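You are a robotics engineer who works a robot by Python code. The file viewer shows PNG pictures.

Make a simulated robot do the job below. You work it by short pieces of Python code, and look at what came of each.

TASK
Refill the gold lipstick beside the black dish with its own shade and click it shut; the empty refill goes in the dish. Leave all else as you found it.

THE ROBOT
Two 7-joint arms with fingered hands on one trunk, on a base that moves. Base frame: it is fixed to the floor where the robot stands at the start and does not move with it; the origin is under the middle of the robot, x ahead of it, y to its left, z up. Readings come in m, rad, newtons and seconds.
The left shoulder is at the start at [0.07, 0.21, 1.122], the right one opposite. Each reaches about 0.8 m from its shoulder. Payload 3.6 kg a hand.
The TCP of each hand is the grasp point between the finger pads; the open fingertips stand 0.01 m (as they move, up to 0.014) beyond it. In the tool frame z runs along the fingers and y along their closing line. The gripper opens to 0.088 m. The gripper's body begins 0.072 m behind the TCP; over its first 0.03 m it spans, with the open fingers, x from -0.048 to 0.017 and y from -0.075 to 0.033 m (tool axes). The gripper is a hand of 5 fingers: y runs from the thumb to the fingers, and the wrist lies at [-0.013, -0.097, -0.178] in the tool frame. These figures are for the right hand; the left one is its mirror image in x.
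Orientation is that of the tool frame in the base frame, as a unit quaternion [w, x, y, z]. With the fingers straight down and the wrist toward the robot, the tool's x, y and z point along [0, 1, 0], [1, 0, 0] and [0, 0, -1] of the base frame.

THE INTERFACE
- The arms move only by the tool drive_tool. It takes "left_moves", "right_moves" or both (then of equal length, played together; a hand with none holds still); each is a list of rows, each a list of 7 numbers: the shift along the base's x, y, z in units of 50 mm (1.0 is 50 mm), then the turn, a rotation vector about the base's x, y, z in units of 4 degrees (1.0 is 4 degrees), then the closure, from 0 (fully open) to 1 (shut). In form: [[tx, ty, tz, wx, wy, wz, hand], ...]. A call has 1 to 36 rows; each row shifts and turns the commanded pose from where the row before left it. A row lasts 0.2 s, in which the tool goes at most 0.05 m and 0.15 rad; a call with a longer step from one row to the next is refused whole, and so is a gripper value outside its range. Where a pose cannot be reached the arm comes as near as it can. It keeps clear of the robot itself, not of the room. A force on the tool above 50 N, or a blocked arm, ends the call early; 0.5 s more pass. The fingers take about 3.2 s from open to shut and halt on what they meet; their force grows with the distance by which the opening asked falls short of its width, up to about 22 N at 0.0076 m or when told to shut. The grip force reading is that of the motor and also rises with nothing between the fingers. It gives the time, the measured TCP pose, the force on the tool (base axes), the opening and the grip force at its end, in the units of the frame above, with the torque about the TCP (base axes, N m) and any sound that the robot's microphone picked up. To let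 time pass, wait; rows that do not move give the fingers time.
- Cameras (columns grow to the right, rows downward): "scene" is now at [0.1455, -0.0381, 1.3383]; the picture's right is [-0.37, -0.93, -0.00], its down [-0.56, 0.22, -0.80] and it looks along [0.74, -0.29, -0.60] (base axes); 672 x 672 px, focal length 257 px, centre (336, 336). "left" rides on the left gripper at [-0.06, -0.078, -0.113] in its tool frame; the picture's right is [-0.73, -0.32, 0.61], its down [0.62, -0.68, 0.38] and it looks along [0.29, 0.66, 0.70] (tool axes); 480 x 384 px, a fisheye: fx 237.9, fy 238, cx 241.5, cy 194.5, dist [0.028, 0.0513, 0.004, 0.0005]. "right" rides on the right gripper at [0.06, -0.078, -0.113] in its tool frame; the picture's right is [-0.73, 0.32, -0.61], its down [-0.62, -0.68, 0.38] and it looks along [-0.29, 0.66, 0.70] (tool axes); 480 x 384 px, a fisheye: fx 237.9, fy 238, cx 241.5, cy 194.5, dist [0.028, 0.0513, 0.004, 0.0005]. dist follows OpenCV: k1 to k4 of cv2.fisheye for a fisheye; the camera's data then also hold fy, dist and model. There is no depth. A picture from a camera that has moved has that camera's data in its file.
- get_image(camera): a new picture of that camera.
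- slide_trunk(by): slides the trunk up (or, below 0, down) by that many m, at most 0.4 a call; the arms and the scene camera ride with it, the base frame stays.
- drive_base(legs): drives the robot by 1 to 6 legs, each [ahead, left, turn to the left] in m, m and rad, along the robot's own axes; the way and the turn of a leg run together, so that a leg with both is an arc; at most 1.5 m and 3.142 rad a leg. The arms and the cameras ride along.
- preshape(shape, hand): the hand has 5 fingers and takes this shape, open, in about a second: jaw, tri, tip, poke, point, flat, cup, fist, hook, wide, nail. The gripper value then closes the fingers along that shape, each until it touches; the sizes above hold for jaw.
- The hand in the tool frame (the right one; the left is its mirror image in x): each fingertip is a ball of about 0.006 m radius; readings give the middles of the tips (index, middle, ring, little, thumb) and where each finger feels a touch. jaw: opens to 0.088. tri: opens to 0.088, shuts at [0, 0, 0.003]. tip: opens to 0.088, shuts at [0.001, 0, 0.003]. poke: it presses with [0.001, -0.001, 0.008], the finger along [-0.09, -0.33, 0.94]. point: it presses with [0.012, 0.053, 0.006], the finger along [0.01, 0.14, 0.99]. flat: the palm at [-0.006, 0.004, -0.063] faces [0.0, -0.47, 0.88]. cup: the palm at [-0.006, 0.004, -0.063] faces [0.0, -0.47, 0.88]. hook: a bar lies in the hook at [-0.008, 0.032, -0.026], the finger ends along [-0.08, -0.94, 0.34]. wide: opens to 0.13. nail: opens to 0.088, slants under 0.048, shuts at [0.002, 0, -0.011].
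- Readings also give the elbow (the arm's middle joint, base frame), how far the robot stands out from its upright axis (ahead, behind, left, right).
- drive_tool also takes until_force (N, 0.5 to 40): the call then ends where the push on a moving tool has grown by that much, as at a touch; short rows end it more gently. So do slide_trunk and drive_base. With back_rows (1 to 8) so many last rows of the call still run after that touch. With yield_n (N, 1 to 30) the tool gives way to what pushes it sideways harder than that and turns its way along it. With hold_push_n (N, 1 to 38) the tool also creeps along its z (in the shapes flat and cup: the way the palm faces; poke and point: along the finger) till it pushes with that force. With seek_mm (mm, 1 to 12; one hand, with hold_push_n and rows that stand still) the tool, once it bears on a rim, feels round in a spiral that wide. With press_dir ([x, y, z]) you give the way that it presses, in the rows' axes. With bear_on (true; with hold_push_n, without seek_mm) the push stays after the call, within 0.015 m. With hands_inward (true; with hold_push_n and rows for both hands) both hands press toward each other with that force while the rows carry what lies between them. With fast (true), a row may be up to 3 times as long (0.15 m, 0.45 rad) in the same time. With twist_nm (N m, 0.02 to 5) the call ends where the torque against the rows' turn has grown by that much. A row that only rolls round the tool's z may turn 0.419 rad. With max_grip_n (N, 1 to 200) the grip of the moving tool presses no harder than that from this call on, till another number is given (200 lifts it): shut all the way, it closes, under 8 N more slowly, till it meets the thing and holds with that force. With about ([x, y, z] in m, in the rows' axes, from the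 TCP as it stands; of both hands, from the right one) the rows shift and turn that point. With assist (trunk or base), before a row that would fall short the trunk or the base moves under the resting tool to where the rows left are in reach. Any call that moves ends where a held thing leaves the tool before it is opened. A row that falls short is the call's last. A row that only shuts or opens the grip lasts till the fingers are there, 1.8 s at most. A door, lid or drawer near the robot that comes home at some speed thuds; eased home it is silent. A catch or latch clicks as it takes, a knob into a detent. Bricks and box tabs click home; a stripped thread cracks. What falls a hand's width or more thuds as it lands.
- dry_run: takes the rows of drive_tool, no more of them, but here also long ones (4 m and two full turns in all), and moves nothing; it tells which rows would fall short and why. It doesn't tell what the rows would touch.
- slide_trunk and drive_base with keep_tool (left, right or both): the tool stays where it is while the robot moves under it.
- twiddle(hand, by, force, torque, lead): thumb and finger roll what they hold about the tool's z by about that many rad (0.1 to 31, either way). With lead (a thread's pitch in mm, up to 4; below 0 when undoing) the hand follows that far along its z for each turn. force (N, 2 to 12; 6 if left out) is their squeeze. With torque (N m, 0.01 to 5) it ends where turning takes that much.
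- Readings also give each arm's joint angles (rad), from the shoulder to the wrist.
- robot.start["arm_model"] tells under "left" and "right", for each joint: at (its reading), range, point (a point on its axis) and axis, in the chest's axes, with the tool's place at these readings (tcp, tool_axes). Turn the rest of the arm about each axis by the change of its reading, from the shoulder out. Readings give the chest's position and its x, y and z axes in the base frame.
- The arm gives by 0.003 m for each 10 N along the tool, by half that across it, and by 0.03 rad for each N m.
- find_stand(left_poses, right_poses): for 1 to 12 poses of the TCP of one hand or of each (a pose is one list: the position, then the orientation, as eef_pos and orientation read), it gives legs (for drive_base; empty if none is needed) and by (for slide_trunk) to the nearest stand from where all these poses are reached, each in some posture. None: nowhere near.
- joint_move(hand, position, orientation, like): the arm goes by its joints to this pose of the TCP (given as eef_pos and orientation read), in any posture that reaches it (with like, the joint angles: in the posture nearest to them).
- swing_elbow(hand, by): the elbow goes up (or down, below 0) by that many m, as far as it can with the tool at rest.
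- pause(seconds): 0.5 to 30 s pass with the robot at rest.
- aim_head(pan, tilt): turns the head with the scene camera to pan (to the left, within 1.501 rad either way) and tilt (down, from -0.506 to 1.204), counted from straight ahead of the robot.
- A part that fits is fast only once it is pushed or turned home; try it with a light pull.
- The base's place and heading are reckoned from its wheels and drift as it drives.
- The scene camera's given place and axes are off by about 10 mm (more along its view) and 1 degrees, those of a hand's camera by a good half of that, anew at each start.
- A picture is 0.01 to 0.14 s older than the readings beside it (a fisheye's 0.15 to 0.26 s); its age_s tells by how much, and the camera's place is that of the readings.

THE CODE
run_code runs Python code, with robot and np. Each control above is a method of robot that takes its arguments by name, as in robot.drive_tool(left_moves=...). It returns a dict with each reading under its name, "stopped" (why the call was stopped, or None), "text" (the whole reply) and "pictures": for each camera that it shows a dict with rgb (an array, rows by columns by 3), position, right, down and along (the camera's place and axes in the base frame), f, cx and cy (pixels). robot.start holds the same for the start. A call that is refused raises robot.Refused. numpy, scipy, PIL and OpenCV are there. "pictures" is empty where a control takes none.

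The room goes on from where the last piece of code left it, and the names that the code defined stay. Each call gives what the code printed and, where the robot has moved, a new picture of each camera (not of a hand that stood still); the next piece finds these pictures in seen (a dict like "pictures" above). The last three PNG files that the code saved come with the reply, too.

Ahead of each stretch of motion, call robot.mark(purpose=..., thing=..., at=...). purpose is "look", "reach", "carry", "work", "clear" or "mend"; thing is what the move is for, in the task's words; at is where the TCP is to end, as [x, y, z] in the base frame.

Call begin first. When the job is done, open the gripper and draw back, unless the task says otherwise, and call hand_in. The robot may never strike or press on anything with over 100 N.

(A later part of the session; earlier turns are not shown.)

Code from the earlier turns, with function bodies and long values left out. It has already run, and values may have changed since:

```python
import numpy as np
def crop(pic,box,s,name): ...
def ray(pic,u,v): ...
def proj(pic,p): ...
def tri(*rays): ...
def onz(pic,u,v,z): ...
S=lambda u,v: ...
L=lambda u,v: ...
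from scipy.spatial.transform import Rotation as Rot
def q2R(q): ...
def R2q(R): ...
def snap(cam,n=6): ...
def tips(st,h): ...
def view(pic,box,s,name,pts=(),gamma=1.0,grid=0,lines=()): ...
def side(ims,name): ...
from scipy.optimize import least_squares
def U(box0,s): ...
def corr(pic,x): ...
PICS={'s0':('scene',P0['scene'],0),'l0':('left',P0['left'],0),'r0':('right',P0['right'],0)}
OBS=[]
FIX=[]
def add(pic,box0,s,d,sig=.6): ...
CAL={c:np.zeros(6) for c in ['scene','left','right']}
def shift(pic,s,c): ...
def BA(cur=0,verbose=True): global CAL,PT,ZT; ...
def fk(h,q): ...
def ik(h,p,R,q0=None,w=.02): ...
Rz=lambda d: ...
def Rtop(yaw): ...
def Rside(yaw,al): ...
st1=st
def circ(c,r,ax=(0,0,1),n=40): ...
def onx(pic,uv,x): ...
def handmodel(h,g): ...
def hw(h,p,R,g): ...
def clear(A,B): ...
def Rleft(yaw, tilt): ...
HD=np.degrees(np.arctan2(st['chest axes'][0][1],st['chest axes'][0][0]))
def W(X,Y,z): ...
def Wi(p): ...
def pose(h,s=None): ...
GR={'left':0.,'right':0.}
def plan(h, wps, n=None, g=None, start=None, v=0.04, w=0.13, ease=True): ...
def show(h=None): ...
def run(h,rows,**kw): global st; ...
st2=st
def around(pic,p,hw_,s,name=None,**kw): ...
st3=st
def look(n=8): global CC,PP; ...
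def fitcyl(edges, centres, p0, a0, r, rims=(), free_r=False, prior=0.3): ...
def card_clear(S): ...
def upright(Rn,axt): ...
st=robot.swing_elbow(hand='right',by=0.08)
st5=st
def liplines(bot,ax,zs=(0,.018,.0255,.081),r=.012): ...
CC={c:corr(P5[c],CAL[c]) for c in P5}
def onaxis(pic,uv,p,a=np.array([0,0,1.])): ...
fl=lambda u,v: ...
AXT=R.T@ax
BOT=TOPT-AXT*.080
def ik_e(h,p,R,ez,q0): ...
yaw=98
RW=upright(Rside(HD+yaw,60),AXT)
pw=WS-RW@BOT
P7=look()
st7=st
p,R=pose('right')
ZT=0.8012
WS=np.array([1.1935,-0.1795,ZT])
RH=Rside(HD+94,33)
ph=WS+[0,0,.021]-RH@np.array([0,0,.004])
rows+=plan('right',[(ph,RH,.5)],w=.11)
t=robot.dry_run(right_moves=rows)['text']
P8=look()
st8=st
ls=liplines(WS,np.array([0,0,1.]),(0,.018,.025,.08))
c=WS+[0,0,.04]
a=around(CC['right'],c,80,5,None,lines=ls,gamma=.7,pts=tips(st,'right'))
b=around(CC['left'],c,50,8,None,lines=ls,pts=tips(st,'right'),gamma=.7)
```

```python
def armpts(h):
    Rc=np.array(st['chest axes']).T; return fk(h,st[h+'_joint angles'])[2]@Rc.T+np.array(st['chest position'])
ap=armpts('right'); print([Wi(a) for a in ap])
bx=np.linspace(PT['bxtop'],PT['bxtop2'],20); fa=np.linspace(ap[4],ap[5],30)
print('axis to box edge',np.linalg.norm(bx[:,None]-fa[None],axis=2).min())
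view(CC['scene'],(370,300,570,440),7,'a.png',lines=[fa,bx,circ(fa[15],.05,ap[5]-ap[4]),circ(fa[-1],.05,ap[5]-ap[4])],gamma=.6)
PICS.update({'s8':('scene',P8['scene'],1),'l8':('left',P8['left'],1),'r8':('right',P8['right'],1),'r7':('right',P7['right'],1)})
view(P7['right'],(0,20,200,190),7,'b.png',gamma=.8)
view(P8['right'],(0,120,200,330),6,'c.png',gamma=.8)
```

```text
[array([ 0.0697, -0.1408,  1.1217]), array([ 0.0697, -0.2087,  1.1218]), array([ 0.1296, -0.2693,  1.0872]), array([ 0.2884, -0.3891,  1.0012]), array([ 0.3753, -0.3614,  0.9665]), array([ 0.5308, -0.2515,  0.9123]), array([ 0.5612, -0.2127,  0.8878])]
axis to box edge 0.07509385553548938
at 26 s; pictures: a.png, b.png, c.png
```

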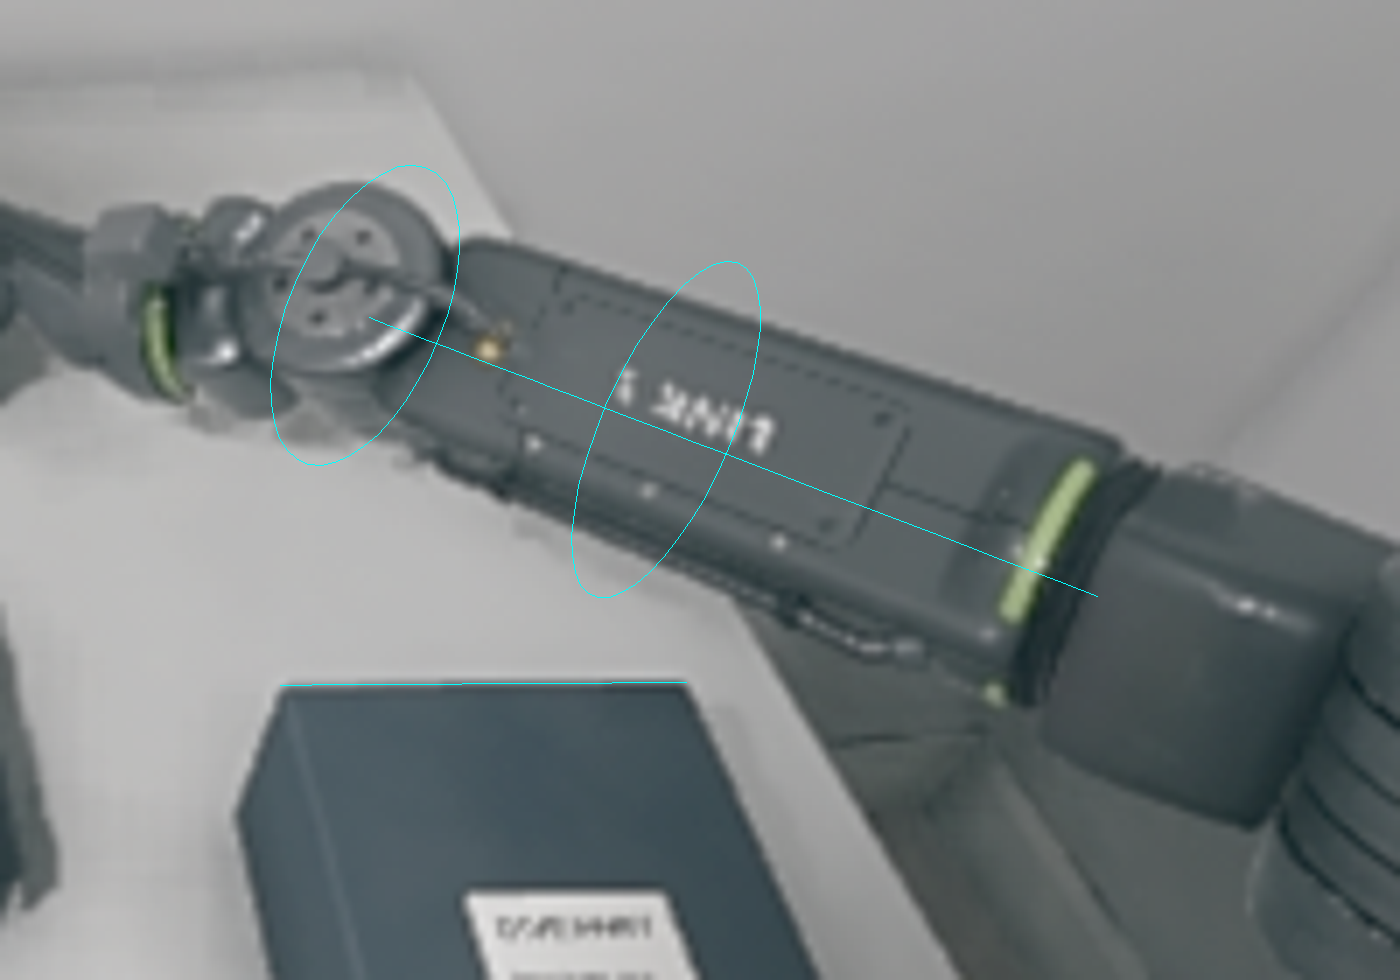

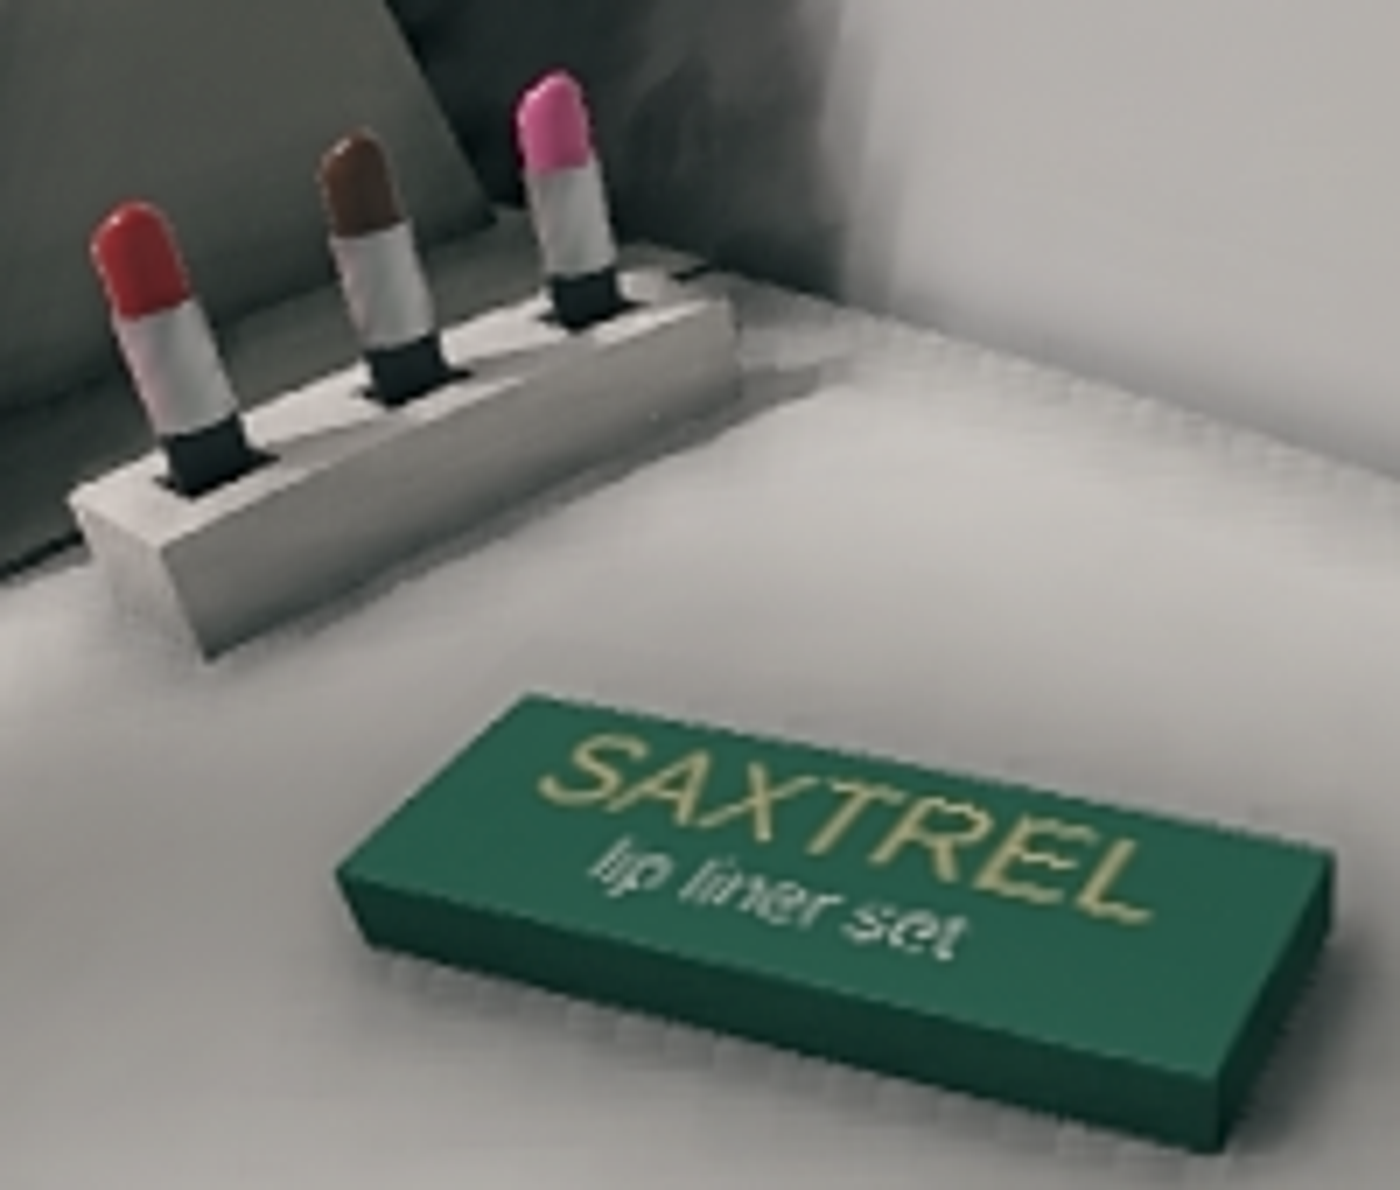

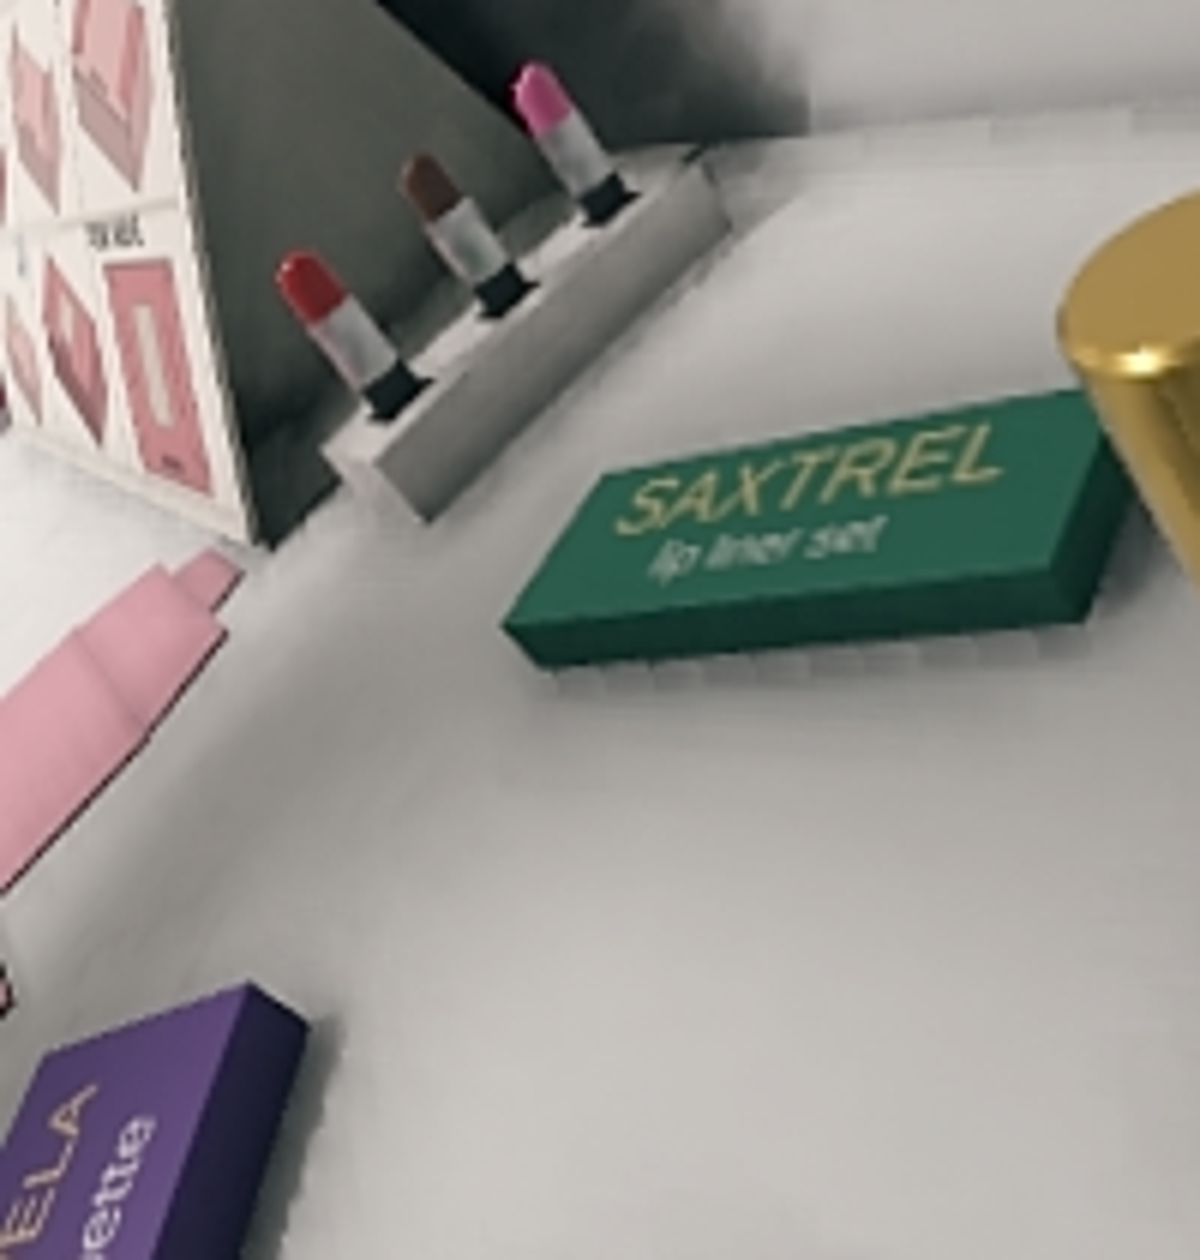

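```python
add('r7',(0,20),7,dict(gA=(527,692),gB=(1336,851),gC=(1216,1079),gD=(333,868),gr_t=(371,946),gr2_t=(1221,1156),hfr=(161,548),hbr=(724,299),hfr_t=(208,663),hfl=(68,497),redw=(152,309),brownw=(368,229),pinkw=(562,167)),.5)
add('r8',(0,120),6,dict(gA=(607,474),gC=(1045,572),gD=(500,626),gr_t=(542,669),gr2_t=(1087,622),hfr=(375,461),hbr=(703,162),hfr_t=(428,523),hfl=(322,447),redw=(327,311),brownw=(447,208),pinkw=(557,122),pA=(248,981),pB=(48,1052),m8_t=(228,629),card_t=(252,543)),.5)
add('s1',(205,310),14,dict(hfl=(140,686),redw=(216,487),brownw=(262,330),pinkw=(303,195)),.8)
add('r5',(0,135),7,dict(brownw=(64,347),pinkw=(214,207)),.5)
add('r8',(145,140),5,dict(top8=(277,128)),.7); add('l8',(329,115),8,dict(top8=(372,277)),.5); add('s8',(312,314),14,dict(top8=(445,285)),.5)
OBS[:]=[o for o in OBS if o[1] not in('pinktop','browntop')]
BA(cur=1,verbose=False)
for k in ['liptop','top8','redw','brownw','pinkw','hfr','hfl','hbr','card_t']: print(k,PT[k],Wi(PT[k]))
WS=np.array([*PT['top8'][:2],0.8012])
RL=Rtop(HD-55)
pc=WS+[0,0,.080-.018+.003]
robot.mark(purpose='reach',thing='cap of the gold lipstick',at=[float(a) for a in pc])
st=robot.preshape(shape='tri',hand='left')
rows=plan('left',[(pc+[0,0,.05],RL,.4)])
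r2=plan('left',[(pc-[0,0,.02],RL,.5)],start=(pc+[0,0,.05],RL))
print(robot.dry_run(left_moves=rows+r2)['text'],len(rows),len(r2))
A=hw('right',*pose('right'),.027)
for dz in (.05,0,-.02):
    B=hw('left',pc+[0,0,dz],RL,.027); print(clear(A[:90],B[:90]),clear(A,B))
```

```text
ZT 0.8000082566451137 0.0010742605556757318 stands [ 0.0024 -0.004   0.0079]
scene [ 0.0097 -0.0044  0.0171 -0.0175  0.0037 -0.0003] [0.0017 0.0013 0.001  0.002  0.0026 0.0015]
left [ 0.0053  0.0037  0.012  -0.0043  0.0036 -0.0053] [0.0009 0.0008 0.0011 0.0021 0.0029 0.0017]
right [-0.0003 -0.0001  0.0056  0.0009 -0.0036 -0.0052] [0.0005 0.0004 0.0011 0.0014 0.0015 0.0014]
bad s0 leg_f [-2.1809  0.4758]
bad l1 m8_t [-1.0001 -0.404 ]
bad r1 gD [ 0.0673 -1.0234]
bad r1 liptop [0.2128 0.905 ]
bad r5 gA [ 1.2239 -0.3237]
bad r5 gB [1.0445 0.0464]
bad r5 gC [ 1.5706 -0.113 ]
bad r5 gD [ 1.278  -0.6242]
bad r5 gr_t [ 1.3245 -0.8886]
bad r5 gr2_t [ 1.1589 -0.5706]
bad r7 gB [-1.7523  0.1422]
bad r7 gC [-1.3204  0.4703]
bad r7 hfr_t [-0.9771 -0.3823]
bad r8 hbr [-0.9221  0.8431]
bad r8 card_t [1.8373 0.7429]
bad r5 brownw [ 0.9301 -0.766 ]
badfix l0 (190.1, 198.9) [0.7886 3.1608]
badfix r0 (256.7, 183.1) [2.5292 1.0117]
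badfix s1 (514.9285714285714, 302.92857142857144) [2.179  0.4429]
liptop [ 1.3382 -0.3772  0.8792] [ 0.719  -0.3093  0.8792]
top8 [ 1.1934 -0.1794  0.8804] [ 0.6174 -0.0863  0.8804]
redw [1.1542 0.1286 0.8505] [0.6414 0.2233 0.8505]
brownw [1.1932 0.1365 0.8509] [0.6812 0.2231 0.8509]
pinkw [1.2327 0.1447 0.8508] [0.7216 0.2231 0.8508]
hfr [1.1396 0.1047 0.8208] [0.6223 0.2029 0.8208]
hfl [1.1313 0.1429 0.8208] [0.6219 0.2419 0.8208]
hbr [1.2572 0.1323 0.8208] [0.7431 0.206  0.8208]
card_t [1.1006 0.1733 0.8024] [0.598  0.278  0.8024]
every row is in reach
left fingertips at the last pose, as now bent (base frame): [[1.223, -0.219, 0.845], [1.233, -0.209, 0.844], [1.203, -0.16, 0.889], [1.209, -0.152, 0.893], [1.156, -0.146, 0.846]] 10 9
(np.float64(0.036249384685703885), np.int64(75), np.int64(14)) (np.float64(0.036249384685703885), np.int64(75), np.int64(14))
(np.float64(0.004480408559467606), np.int64(2), np.int64(27)) (np.float64(0.004480408559467606), np.int64(2), np.int64(27))
(np.float64(-0.006685543686970836), np.int64(2), np.int64(23)) (np.float64(-0.006685543686970836), np.int64(2), np.int64(23))
at 27 s; pictures: scene
```

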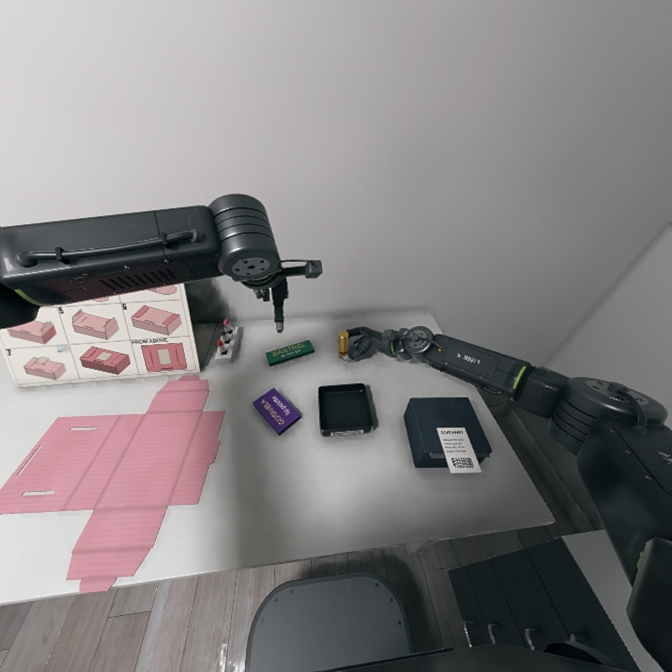

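```python
C8={c:corr(P8[c],CAL[c]) for c in P8}
p,R=pose('right',st8)
fr=U((145,140),5); fl=lambda u,v:U((329,115),8)(u-800,v); fs=U((312,314),14)
for n,rs in dict(iPIP=[ray(C8['right'],*fr(652,125)),ray(C8['left'],*fl(1125,158))],iDIP=[ray(C8['right'],*fr(540,222)),ray(C8['left'],*fl(1085,285))],tIP=[ray(C8['right'],*fr(415,720)),ray(C8['left'],*fl(1425,500))],iMCP=[ray(C8['scene'],*fs(675,215)),ray(C8['right'],313,160)],
    ringPIP=[ray(C8['scene'],*fs(605,400)),ray(C8['left'],*fl(1290,240))],cam=[ray(C8['scene'],*U((370,300),7)(135,250)),(C8['right']['position'],C8['right']['along'])]).items():
    q,e=tri(*rs); print(n,R.T@(q-p),np.round(e,4))
for al in (30,33):
  A=hw('right',np.array([-.003,0,.0175]),Rside(0,al),.015)
  for dy in range(-80,-200,-10):
    o=[]
    for hz in (.045,.05,.065):
        B=hw('left',np.array([0,0,hz]),Rtop(dy),.017 if hz<.06 else .024)
        c=clear(A[:90],B[:90]); o.append('%5.1f (%2d,%2d) %5.0f'%(c[0]*1e3,c[1],c[2],clear(A[90:],B[90:])[0]*1e3))
    print(al,'%4d'%dy,' | '.join(o))
```

```text
iPIP [ 0.0139  0.0385 -0.0299] [0.0002 0.0002]
iDIP [ 0.0123  0.0351 -0.0081] [0.0004 0.0004]
tIP [ 0.0046 -0.0327 -0.0134] [0.0002 0.0002]
iMCP [ 0.0136  0.0197 -0.0622] [0.0016 0.0016]
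ringPIP [-0.0211  0.0229 -0.0277] [0.0001 0.0001]
cam [ 0.0664 -0.0939 -0.1312] [0.0002 0.0002]
30  -80   2.3 ( 8,14)    -6 |   6.4 ( 8,14)    -2 |  17.8 ( 6,14)    13
30  -90   1.9 ( 8,14)    -5 |   6.0 ( 8,14)    -0 |  16.1 ( 6,14)    14
30 -100   2.4 ( 8,14)     5 |   6.3 ( 7,14)     9 |  14.0 ( 3,14)    21
30 -110   3.8 ( 8,14)    19 |   7.2 ( 7,14)    22 |  12.4 ( 3,14)    32
30 -120   2.8 ( 9,29)    34 |   6.9 ( 8,29)    37 |  11.9 ( 2,14)    45
30 -130   1.9 ( 8,29)    51 |   6.1 ( 8,29)    53 |  11.5 ( 2,14)    60
30 -140   1.8 ( 8,29)    67 |   6.0 ( 8,29)    68 |  12.5 ( 2,14)    74
30 -150   2.8 ( 8,29)    82 |   6.2 ( 3,24)    84 |  11.8 ( 2,28)    89
30 -160   2.6 ( 2,23)    97 |   5.7 ( 2,23)    98 |  11.1 ( 2,28)   103
30 -170   3.3 ( 1,22)   109 |   6.3 ( 1,22)   111 |  11.2 ( 1,26)   115
30 -180   3.3 (75,19)   114 |   6.4 (75,21)   115 |  11.4 (75,24)   120
30 -190   4.4 (68,14)   117 |   8.0 (76,19)   119 |  13.0 (75,24)   123
33  -80   1.8 ( 8,14)   -10 |   5.9 ( 8,14)    -5 |  16.7 ( 6,14)     9
33  -90   1.4 ( 8,14)   -10 |   5.5 ( 7,14)    -6 |  14.6 ( 3,14)     9
33 -100   2.1 ( 8,14)    -2 |   5.7 ( 7,14)     2 |  12.1 ( 3,14)    15
33 -110   3.6 ( 9,29)    12 |   6.7 ( 3,11)    15 |  10.7 ( 3,14)    25
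33 -120   2.4 ( 8,29)    28 |   6.3 ( 3, 9)    30 |   9.7 ( 2,14)    39
33 -130   1.4 ( 8,29)    44 |   5.6 ( 8,29)    46 |   9.5 ( 2,14)    53
33 -140   1.5 ( 8,29)    60 |   5.3 ( 3,24)    61 |  10.2 ( 1,12)    68
33 -150   1.3 ( 2,23)    75 |   4.2 ( 2,23)    77 |   9.5 ( 2,28)    82
33 -160   0.6 ( 2,23)    90 |   3.6 ( 2,23)    91 |   8.7 ( 1,26)    96
33 -170   0.1 (75,19)   103 |   3.2 (75,19)   105 |   8.5 (75,23)   109
33 -180   0.1 (75,19)   108 |   3.3 (75,21)   110 |   8.3 (75,24)   114
33 -190   2.1 ( 1,34)   112 |   4.3 (76,19)   113 |  10.0 (76,22)   118
at 27 s; pictures: none, as the robot has not moved
```

```python
def run2(rl,rr,**kw):
    global st
    st=robot.drive_tool(left_moves=rl,right_moves=rr,**kw); GR['left']=rl[-1][6]; GR['right']=rr[-1][6]; show(); return st
RL=Rtop(HD-46)
RH=Rside(HD+93,33.5)
ph=WS+[0,0,.0155]-RH@np.array([0,0,.0045])
rl=plan('left',[(pc+[0,0,.04],RL,.48)])
rr=plan('right',[(ph,RH,.56)],n=len(rl))
t=robot.dry_run(left_moves=rl,right_moves=rr)['text']; assert t.startswith('every row'),t
print(ph,pc)
run2(rl,rr)
P9=look(); st9=st
UP=np.array([0,0,1.])
ls=liplines(WS,UP,(0,.018,.025,.08))
c=WS+[0,0,.06]
alltips=lambda:np.r_[tips(st,'right')[[0,1,4]],tips(st,'left')[[0,1,4]]]
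a=around(CC['right'],c,100,4,None,lines=ls,gamma=.7,pts=alltips())
b=around(CC['left'],c,80,5,None,lines=ls,pts=alltips(),gamma=.7)
side([a,b],'a.png'); print(alltips()-WS)
```

```text
[ 1.1944 -0.183   0.8192] [ 1.1934 -0.1794  0.8662]
left pos [1.1935, -0.1817, 0.9059] F [0.0, 0.4, -0.5] T [0.01, 0.01, -0.02] w 0.0457 gf 0.0 q [1.555, 0.129, -1.669, 1.138, 1.428, -0.843, 0.281] elb [0.3742 0.2188 1.1129]
right pos [1.1953, -0.1836, 0.8208] F [0.0, -0.5, -0.2] T [0.0, -0.01, 0.0] w 0.0398 gf 0.1 q [0.983, 0.712, -1.318, 1.332, -1.121, 0.332, -2.885] elb [ 0.2834 -0.3883  0.9903]
stopped: None ["left joints allow a turn about the tool's z of: [0.698, -1.396]", "right joints allow a turn about the tool's z of: [0.0, 0.0]", 'chest position: [0.5726, -0.2195, 1.122]']
box (112, 88, 312, 288) s 4
box (192, 174, 352, 334) s 5
[[ 0.0248  0.0075  0.0241]
 [ 0.0271  0.0008  0.0117]
 [-0.0246 -0.0084  0.0182]
 [ 0.0191 -0.0247  0.1011]
 [ 0.0287 -0.0112  0.1006]
 [-0.0246  0.014   0.1016]]
at 30 s; pictures: scene, right, left, a.png
```

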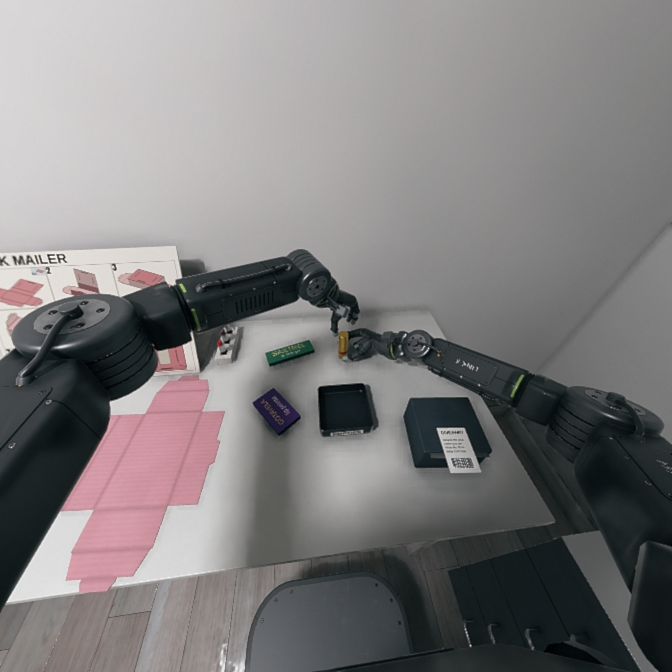

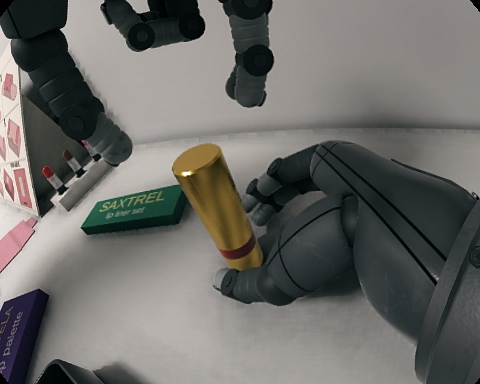

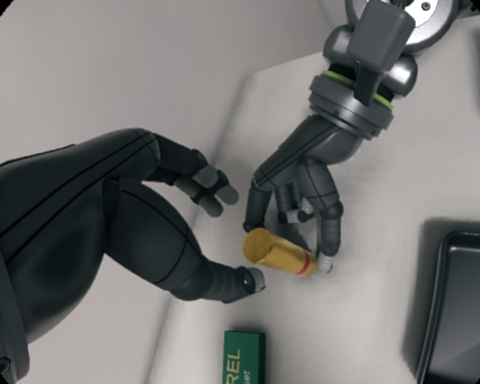

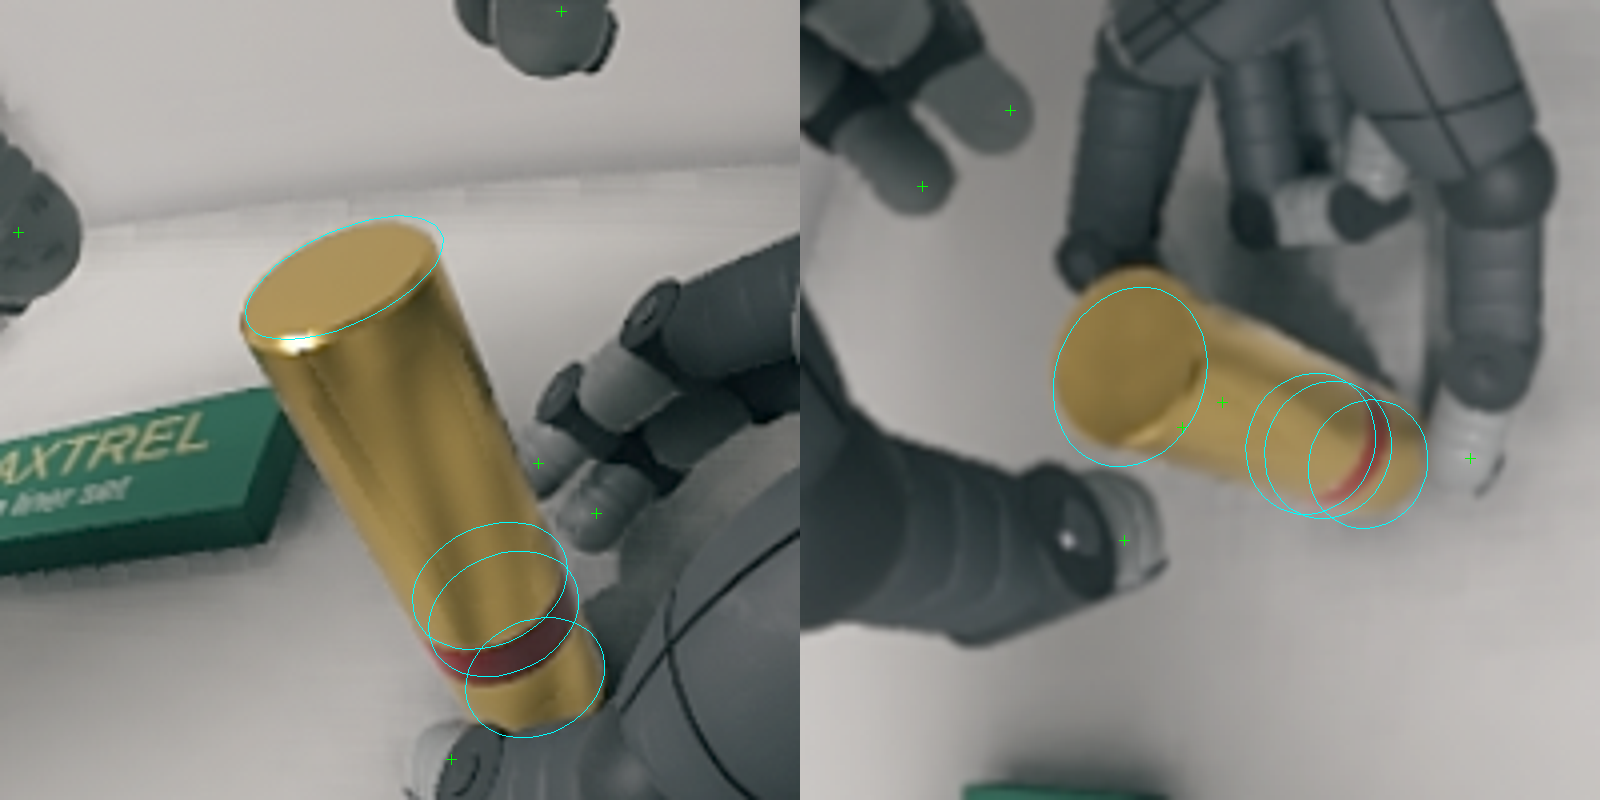

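```python
view(CC['left'],(170,150,350,384),6,'a.png',gamma=.6,pts=[PT[k] for k in('gB','gC','gr2_t')])
view(CC['right'],(70,50,300,250),6,'b.png',gamma=.6,pts=list(alltips())+[PT[k] for k in('gA','gC','gD','gr2_t')])
```

```text
at 30 s; pictures: a.png, b.png
```

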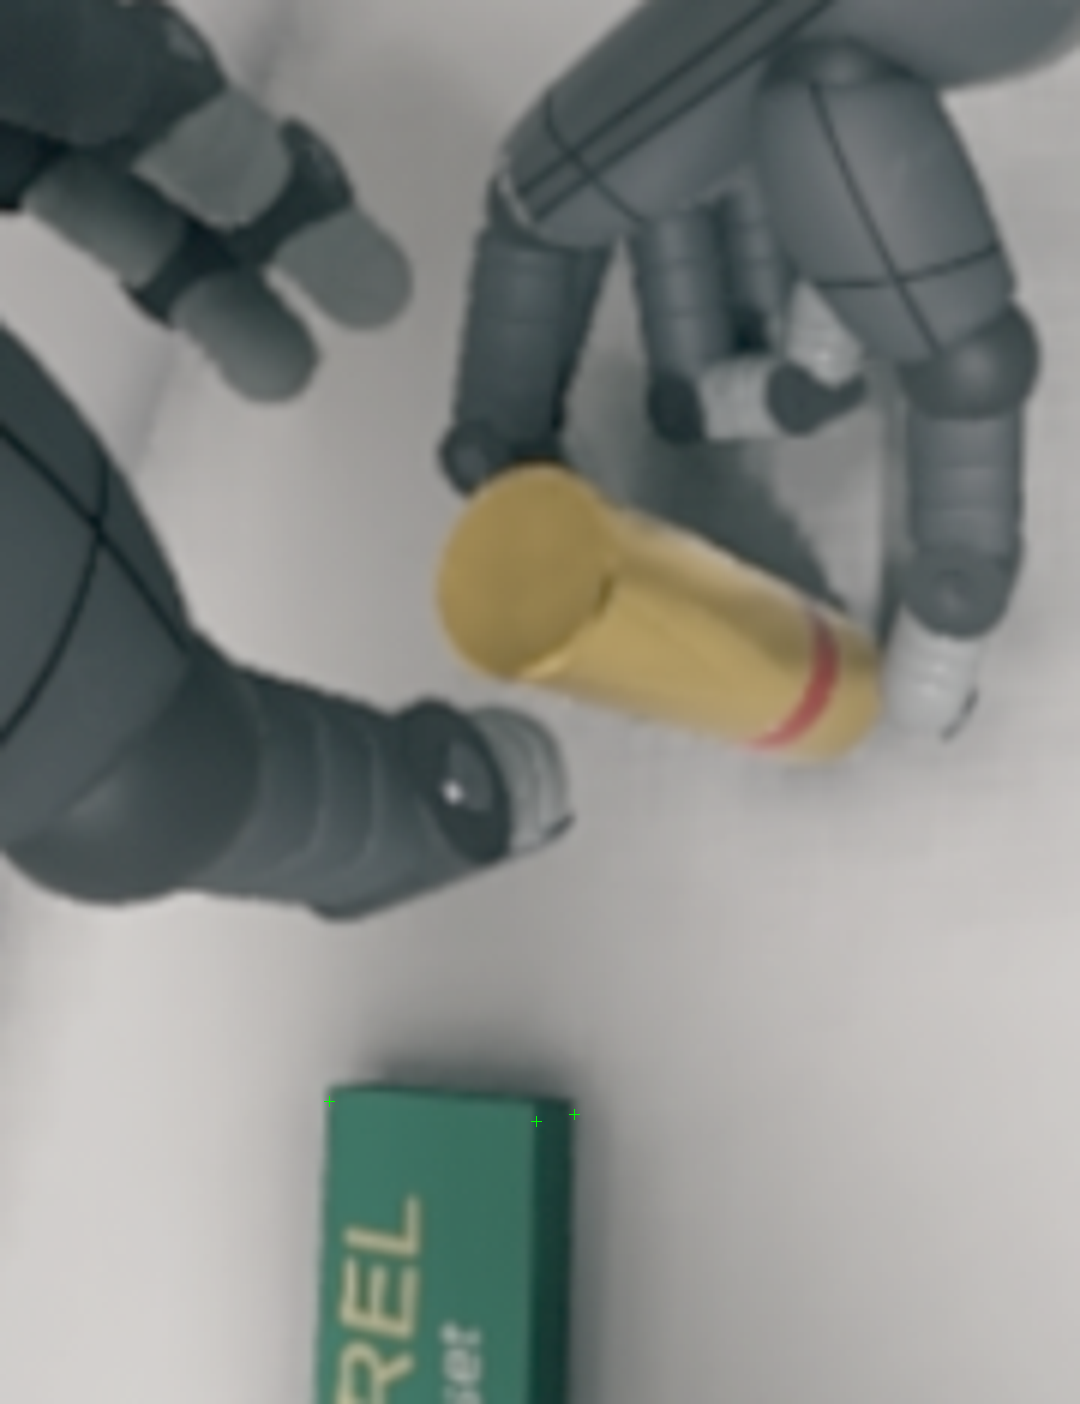

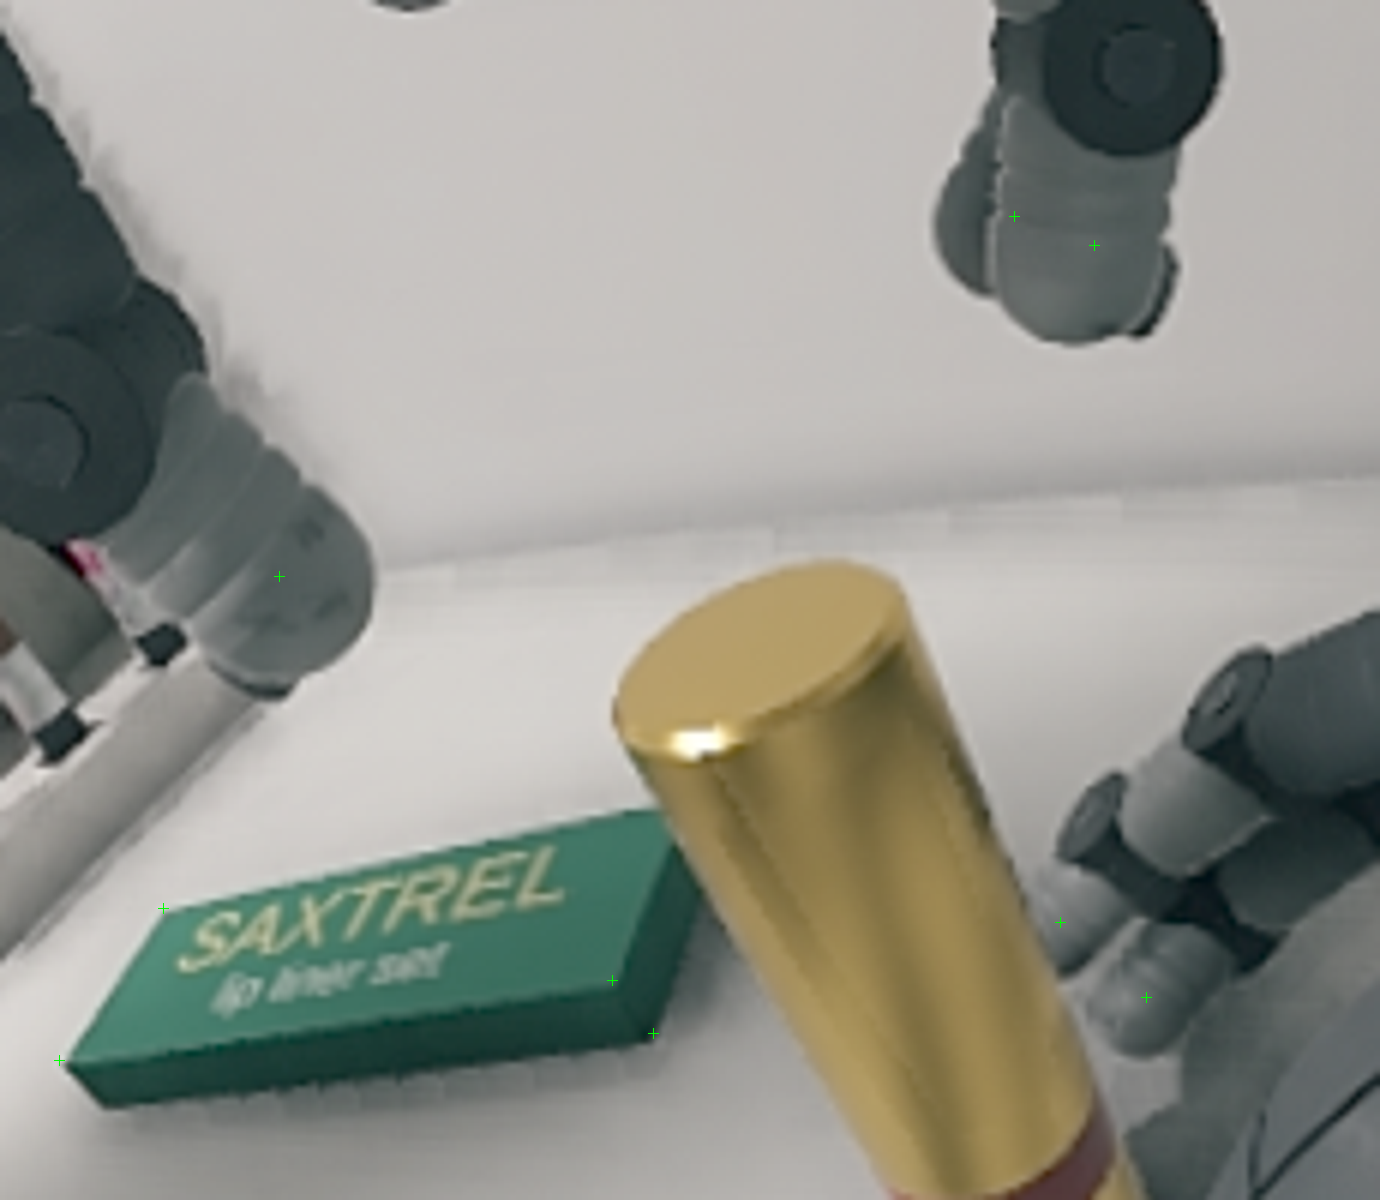

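```python
STS={0:robot.start,1:st1,2:st2,3:st3,5:st5,7:st7,8:st8,9:st9}
PICS.update({'l9':('left',P9['left'],1),'r9':('right',P9['right'],1)})
add('l9',(170,150),6,dict(gB=(330,1088),gC=(536,1104),gr2_t=(574,1100),top8=(530,571)),.5)
add('r9',(70,50),6,dict(gA=(165,909),gC=(613,988),gD=(64,1066),gr_t=(105,1109),gr2_t=(654,1041),top8=(762,661)),.5)
TIP=[] # (pic, hand, index, uv, sigma px)
for o in FIX:
    k=int(o[0][1:]); best=min((np.linalg.norm(t-o[1]),h,i) for h in('left','right') for i,t in enumerate(tips(STS[k],h)))
    TIP.append((o[0],best[1],best[2],o[2],max(o[3],1.)))
def addtip(pic,box0,s,l):
    for h,i,uv,sg in l: TIP.append((pic,h,i,U(box0,s)(*uv),sg))
addtip('l9',(170,150),6,[('left',0,(362,279),1),('left',1,(269,355),1),('right',4,(928,695),1.5)])
addtip('r9',(70,50),6,[('left',0,(1078,262),1.7),('left',1,(1010,222),1.7),('left',4,(283,583),1.7),('right',1,(1140,1007),1)])
def BA2(verbose=()):
    global CAL,PT,NU
    names=sorted({o[1] for o in OBS}); cams=['scene','left','right']
    def key(h,k): # hand states that did not move share one correction
        for j in sorted(STS):
            if np.linalg.norm(np.array(STS[j][h+'_eef_pos'])-STS[k][h+'_eef_pos'])<.0004 and np.abs(np.array(STS[j][h+'_joint angles'])-STS[k][h+'_joint angles']).max()<.02: return (h,j)
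    KEY={(h,k):key(h,k) for h in cams[1:] for k in STS}; keys=sorted(set(KEY.values()))
    X0=[]
    for n in names:
        if n in PT: X0.append(PT[n]); continue
        rs=[ray(corr(PICS[o[0]][1],CAL[PICS[o[0]][0]]),*o[2]) for o in OBS if o[1]==n]
        X0.append(tri(*rs)[0] if len(rs)>1 else rs[0][0]+rs[0][1]*.15)
    k1=21+6*len(keys)
    x0=np.r_[np.concatenate([CAL[c] for c in cams]),.003,-.004,.008,np.zeros(6*len(keys)),np.ravel(X0)]
    TP={(h,k):tips(STS[k],h) for h in cams[1:] for k in STS}
    def res(x,split=False):
        cal={c:x[6*i:6*i+6] for i,c in enumerate(cams)}; nu=dict(zip(keys,x[21:k1].reshape(-1,6)))
        pts=dict(zip(names,x[k1:].reshape(-1,3))); Rn={k:Rot.from_rotvec(v[3:]).as_matrix() for k,v in nu.items()}
        def mv(h,k,p): kk=KEY[h,k]; c=np.array(STS[k][h+'_eef_pos']); return Rn[kk]@(p-c)+c+nu[kk][:3]
        cp={};cq={}
        for n,v in PICS.items():
            p=corr(v[1],cal[v[0]]); k=int(n[1:])
            if v[0]!='scene':
                p['position']=mv(v[0],k,p['position'])
                for a in('right','down','along'): p[a]=Rn[KEY[v[0],k]]@p[a]
            cq[n]=p; cp[n]=shift(p,x[18:21],np.array([.5,-.2,0])) if k==0 else p
        r1=[(proj(cp[o[0]],pts[o[1]])-o[2])/o[3] for o in OBS]
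        r2=[(proj(cq[o[0]],mv(o[1],int(o[0][1:]),TP[o[1],int(o[0][1:])][o[2]]))-o[3])/o[4] for o in TIP]
        if split: return r1,r2,cal,pts,{k:nu[v] for k,v in KEY.items()},cp
        r3=[cal['scene']/[.008,.008,.015,.014,.014,.014],cal['left']/[.005,.005,.007,.008,.008,.008],cal['right']/[.005,.005,.007,.008,.008,.008]]
        r4=[(pts[n][2]-.801)/.001 for n in names if n.endswith('_t')]+[pts[n][2]/.005 for n in names if n.endswith('_f')]
        return np.r_[np.ravel(r1),np.ravel(r2),np.ravel(r3),r4,x[18:21]/.02,(x[21:k1].reshape(-1,6)/[.001,.001,.001,.003,.003,.003]).ravel()]
    s=least_squares(res,x0,loss='soft_l1',x_scale=.002,max_nfev=12)
    global CP
    r1,r2,CAL,PT,NU,CP=res(s.x,True)
    for c in cams: print(c,CAL[c])
    for k in sorted(STS)[-2:]: print(k,'left',NU['left',k],'right',NU['right',k])
    for n in verbose: print(n,PT[n])
    print('bad',[(o[0],o[1],(r*o[3]).round(1)) for o,r in zip(OBS,r1) if np.linalg.norm(r)>2],[(o[:3],(r*o[4]).round(1)) for o,r in zip(TIP,r2) if np.linalg.norm(r)>1.7])
import time; t=time.time()
BA2(['top8','redw','liptop']); print(time.time()-t)
for h in('left','right'): print(h,tips(st,h)[[0,1,4]]+NU[h,9][:3]-[*PT['top8'][:2],.801])
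```

```text
scene [ 0.0075 -0.0046  0.0168 -0.0184  0.0088 -0.0013]
left [ 0.0066  0.0047  0.0094 -0.0025  0.0042 -0.0051]
right [ 0.0004 -0.0008  0.0043 -0.0034 -0.0053 -0.0051]
8 left [ 0.0005 -0.      0.0007  0.0005 -0.0019  0.0004] right [-0.0004  0.0005  0.0001 -0.0034 -0.0012  0.0014]
9 left [ 0.0003  0.0002  0.0006 -0.0007  0.0002  0.0002] right [0.0002 0.0001 0.0008 0.0002 0.0004 0.001 ]
top8 [ 1.1917 -0.1813  0.8821]
redw [1.1525 0.1261 0.851 ]
liptop [ 1.3352 -0.3782  0.8817]
bad [('s0', 'leg_f', array([-2.4,  0.9])), ('l1', 'gD', array([0.3, 1.1])), ('r8', 'card_t', array([2. , 0.2]))] [(('s1', 'right', 0), array([1.8, 0.5])), (('l9', 'left', 0), array([ 1.7, -1.5]))]
4.602670669555664
left [[ 0.0211 -0.0225  0.1019]
 [ 0.0307 -0.009   0.1014]
 [-0.0226  0.0162  0.1024]]
right [[ 0.0267  0.0096  0.0251]
 [ 0.029   0.0029  0.0127]
 [-0.0227 -0.0063  0.0191]]
at 30 s; pictures: none, as the robot has not moved
```

```python
ZT=.801
WS=np.array([*PT['top8'][:2],ZT])
pl,_=pose('left'); pr_,_=pose('right')
rl=plan('left',[(pl+[-.0022,.0004,-.039],RL,.6)],v=.014)
rr=plan('right',[(pr_+[-.0022,-.0008,-.003],pose('right')[1],.6)],n=len(rl))
rl+=[[0,0,0,0,0,0,g] for g in(.67,.73,.78,1.,1.)]; rr+=[[0,0,0,0,0,0,.6]]*5
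run2(rl,rr,max_grip_n=18)
P10=look(); STS[10]=st
def std_view(name='a.png',z=.045,lines=None,s=5,hw_=80):
    c=WS+[0,0,z]; lines=liplines(WS,UP,(0,.018,.025,.081)) if lines is None else lines
    a=around(CC['right'],c,hw_,s,None,lines=lines,gamma=.7,pts=alltips())
    b=around(CC['left'],c,hw_,s,None,lines=lines,pts=alltips(),gamma=.7)
    side([a,b],name); print(alltips()-WS)
std_view()
```

```text
left pos [1.1904, -0.1781, 0.8696] F [0.0, -0.6, 0.3] T [-0.05, 0.01, 0.0] w 0.0192 gf 12.5 q [1.503, 0.127, -1.714, 1.126, 1.405, -0.773, 0.278] elb [0.3771 0.2214 1.0965]
right pos [1.1913, -0.1835, 0.8175] F [-1.1, 0.8, 3.2] T [-0.15, -0.04, 0.0] w 0.036 gf 0.1 q [0.976, 0.716, -1.321, 1.339, -1.127, 0.325, -2.887] elb [ 0.2808 -0.3924  0.9897]
stopped: None ['left_mean force: [-0.21, 0.11, -0.05]', 'left_touch: [[-0.006, 0.013, 0.0034], [0.0053, 0.0113, 0.0036], -, -, [0.0002, -0.009, 0.0019]]', 'right_mean force: [0.34, 0.01, 2.43]', 'right_touch: [-, -, -, [-0.0429, 0.0136, -0.0347], -]', "left joints allow a turn about the tool's z of: [0.698, -1.571]", "right joints allow a turn about the tool's z of: [0.0, 0.0]", 'chest position: [0.5722, -0.2192, 1.1219]']
box (145, 128, 305, 288) s 5
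box (173, 158, 333, 318) s 5
[[ 0.0217  0.0104  0.0204]
 [ 0.0222  0.0024  0.009 ]
 [-0.0249 -0.0072  0.0157]
 [ 0.0071 -0.013   0.0655]
 [ 0.0147  0.0007  0.0656]
 [-0.0123  0.0103  0.0662]]
at 34 s; pictures: scene, right, left, a.png
```

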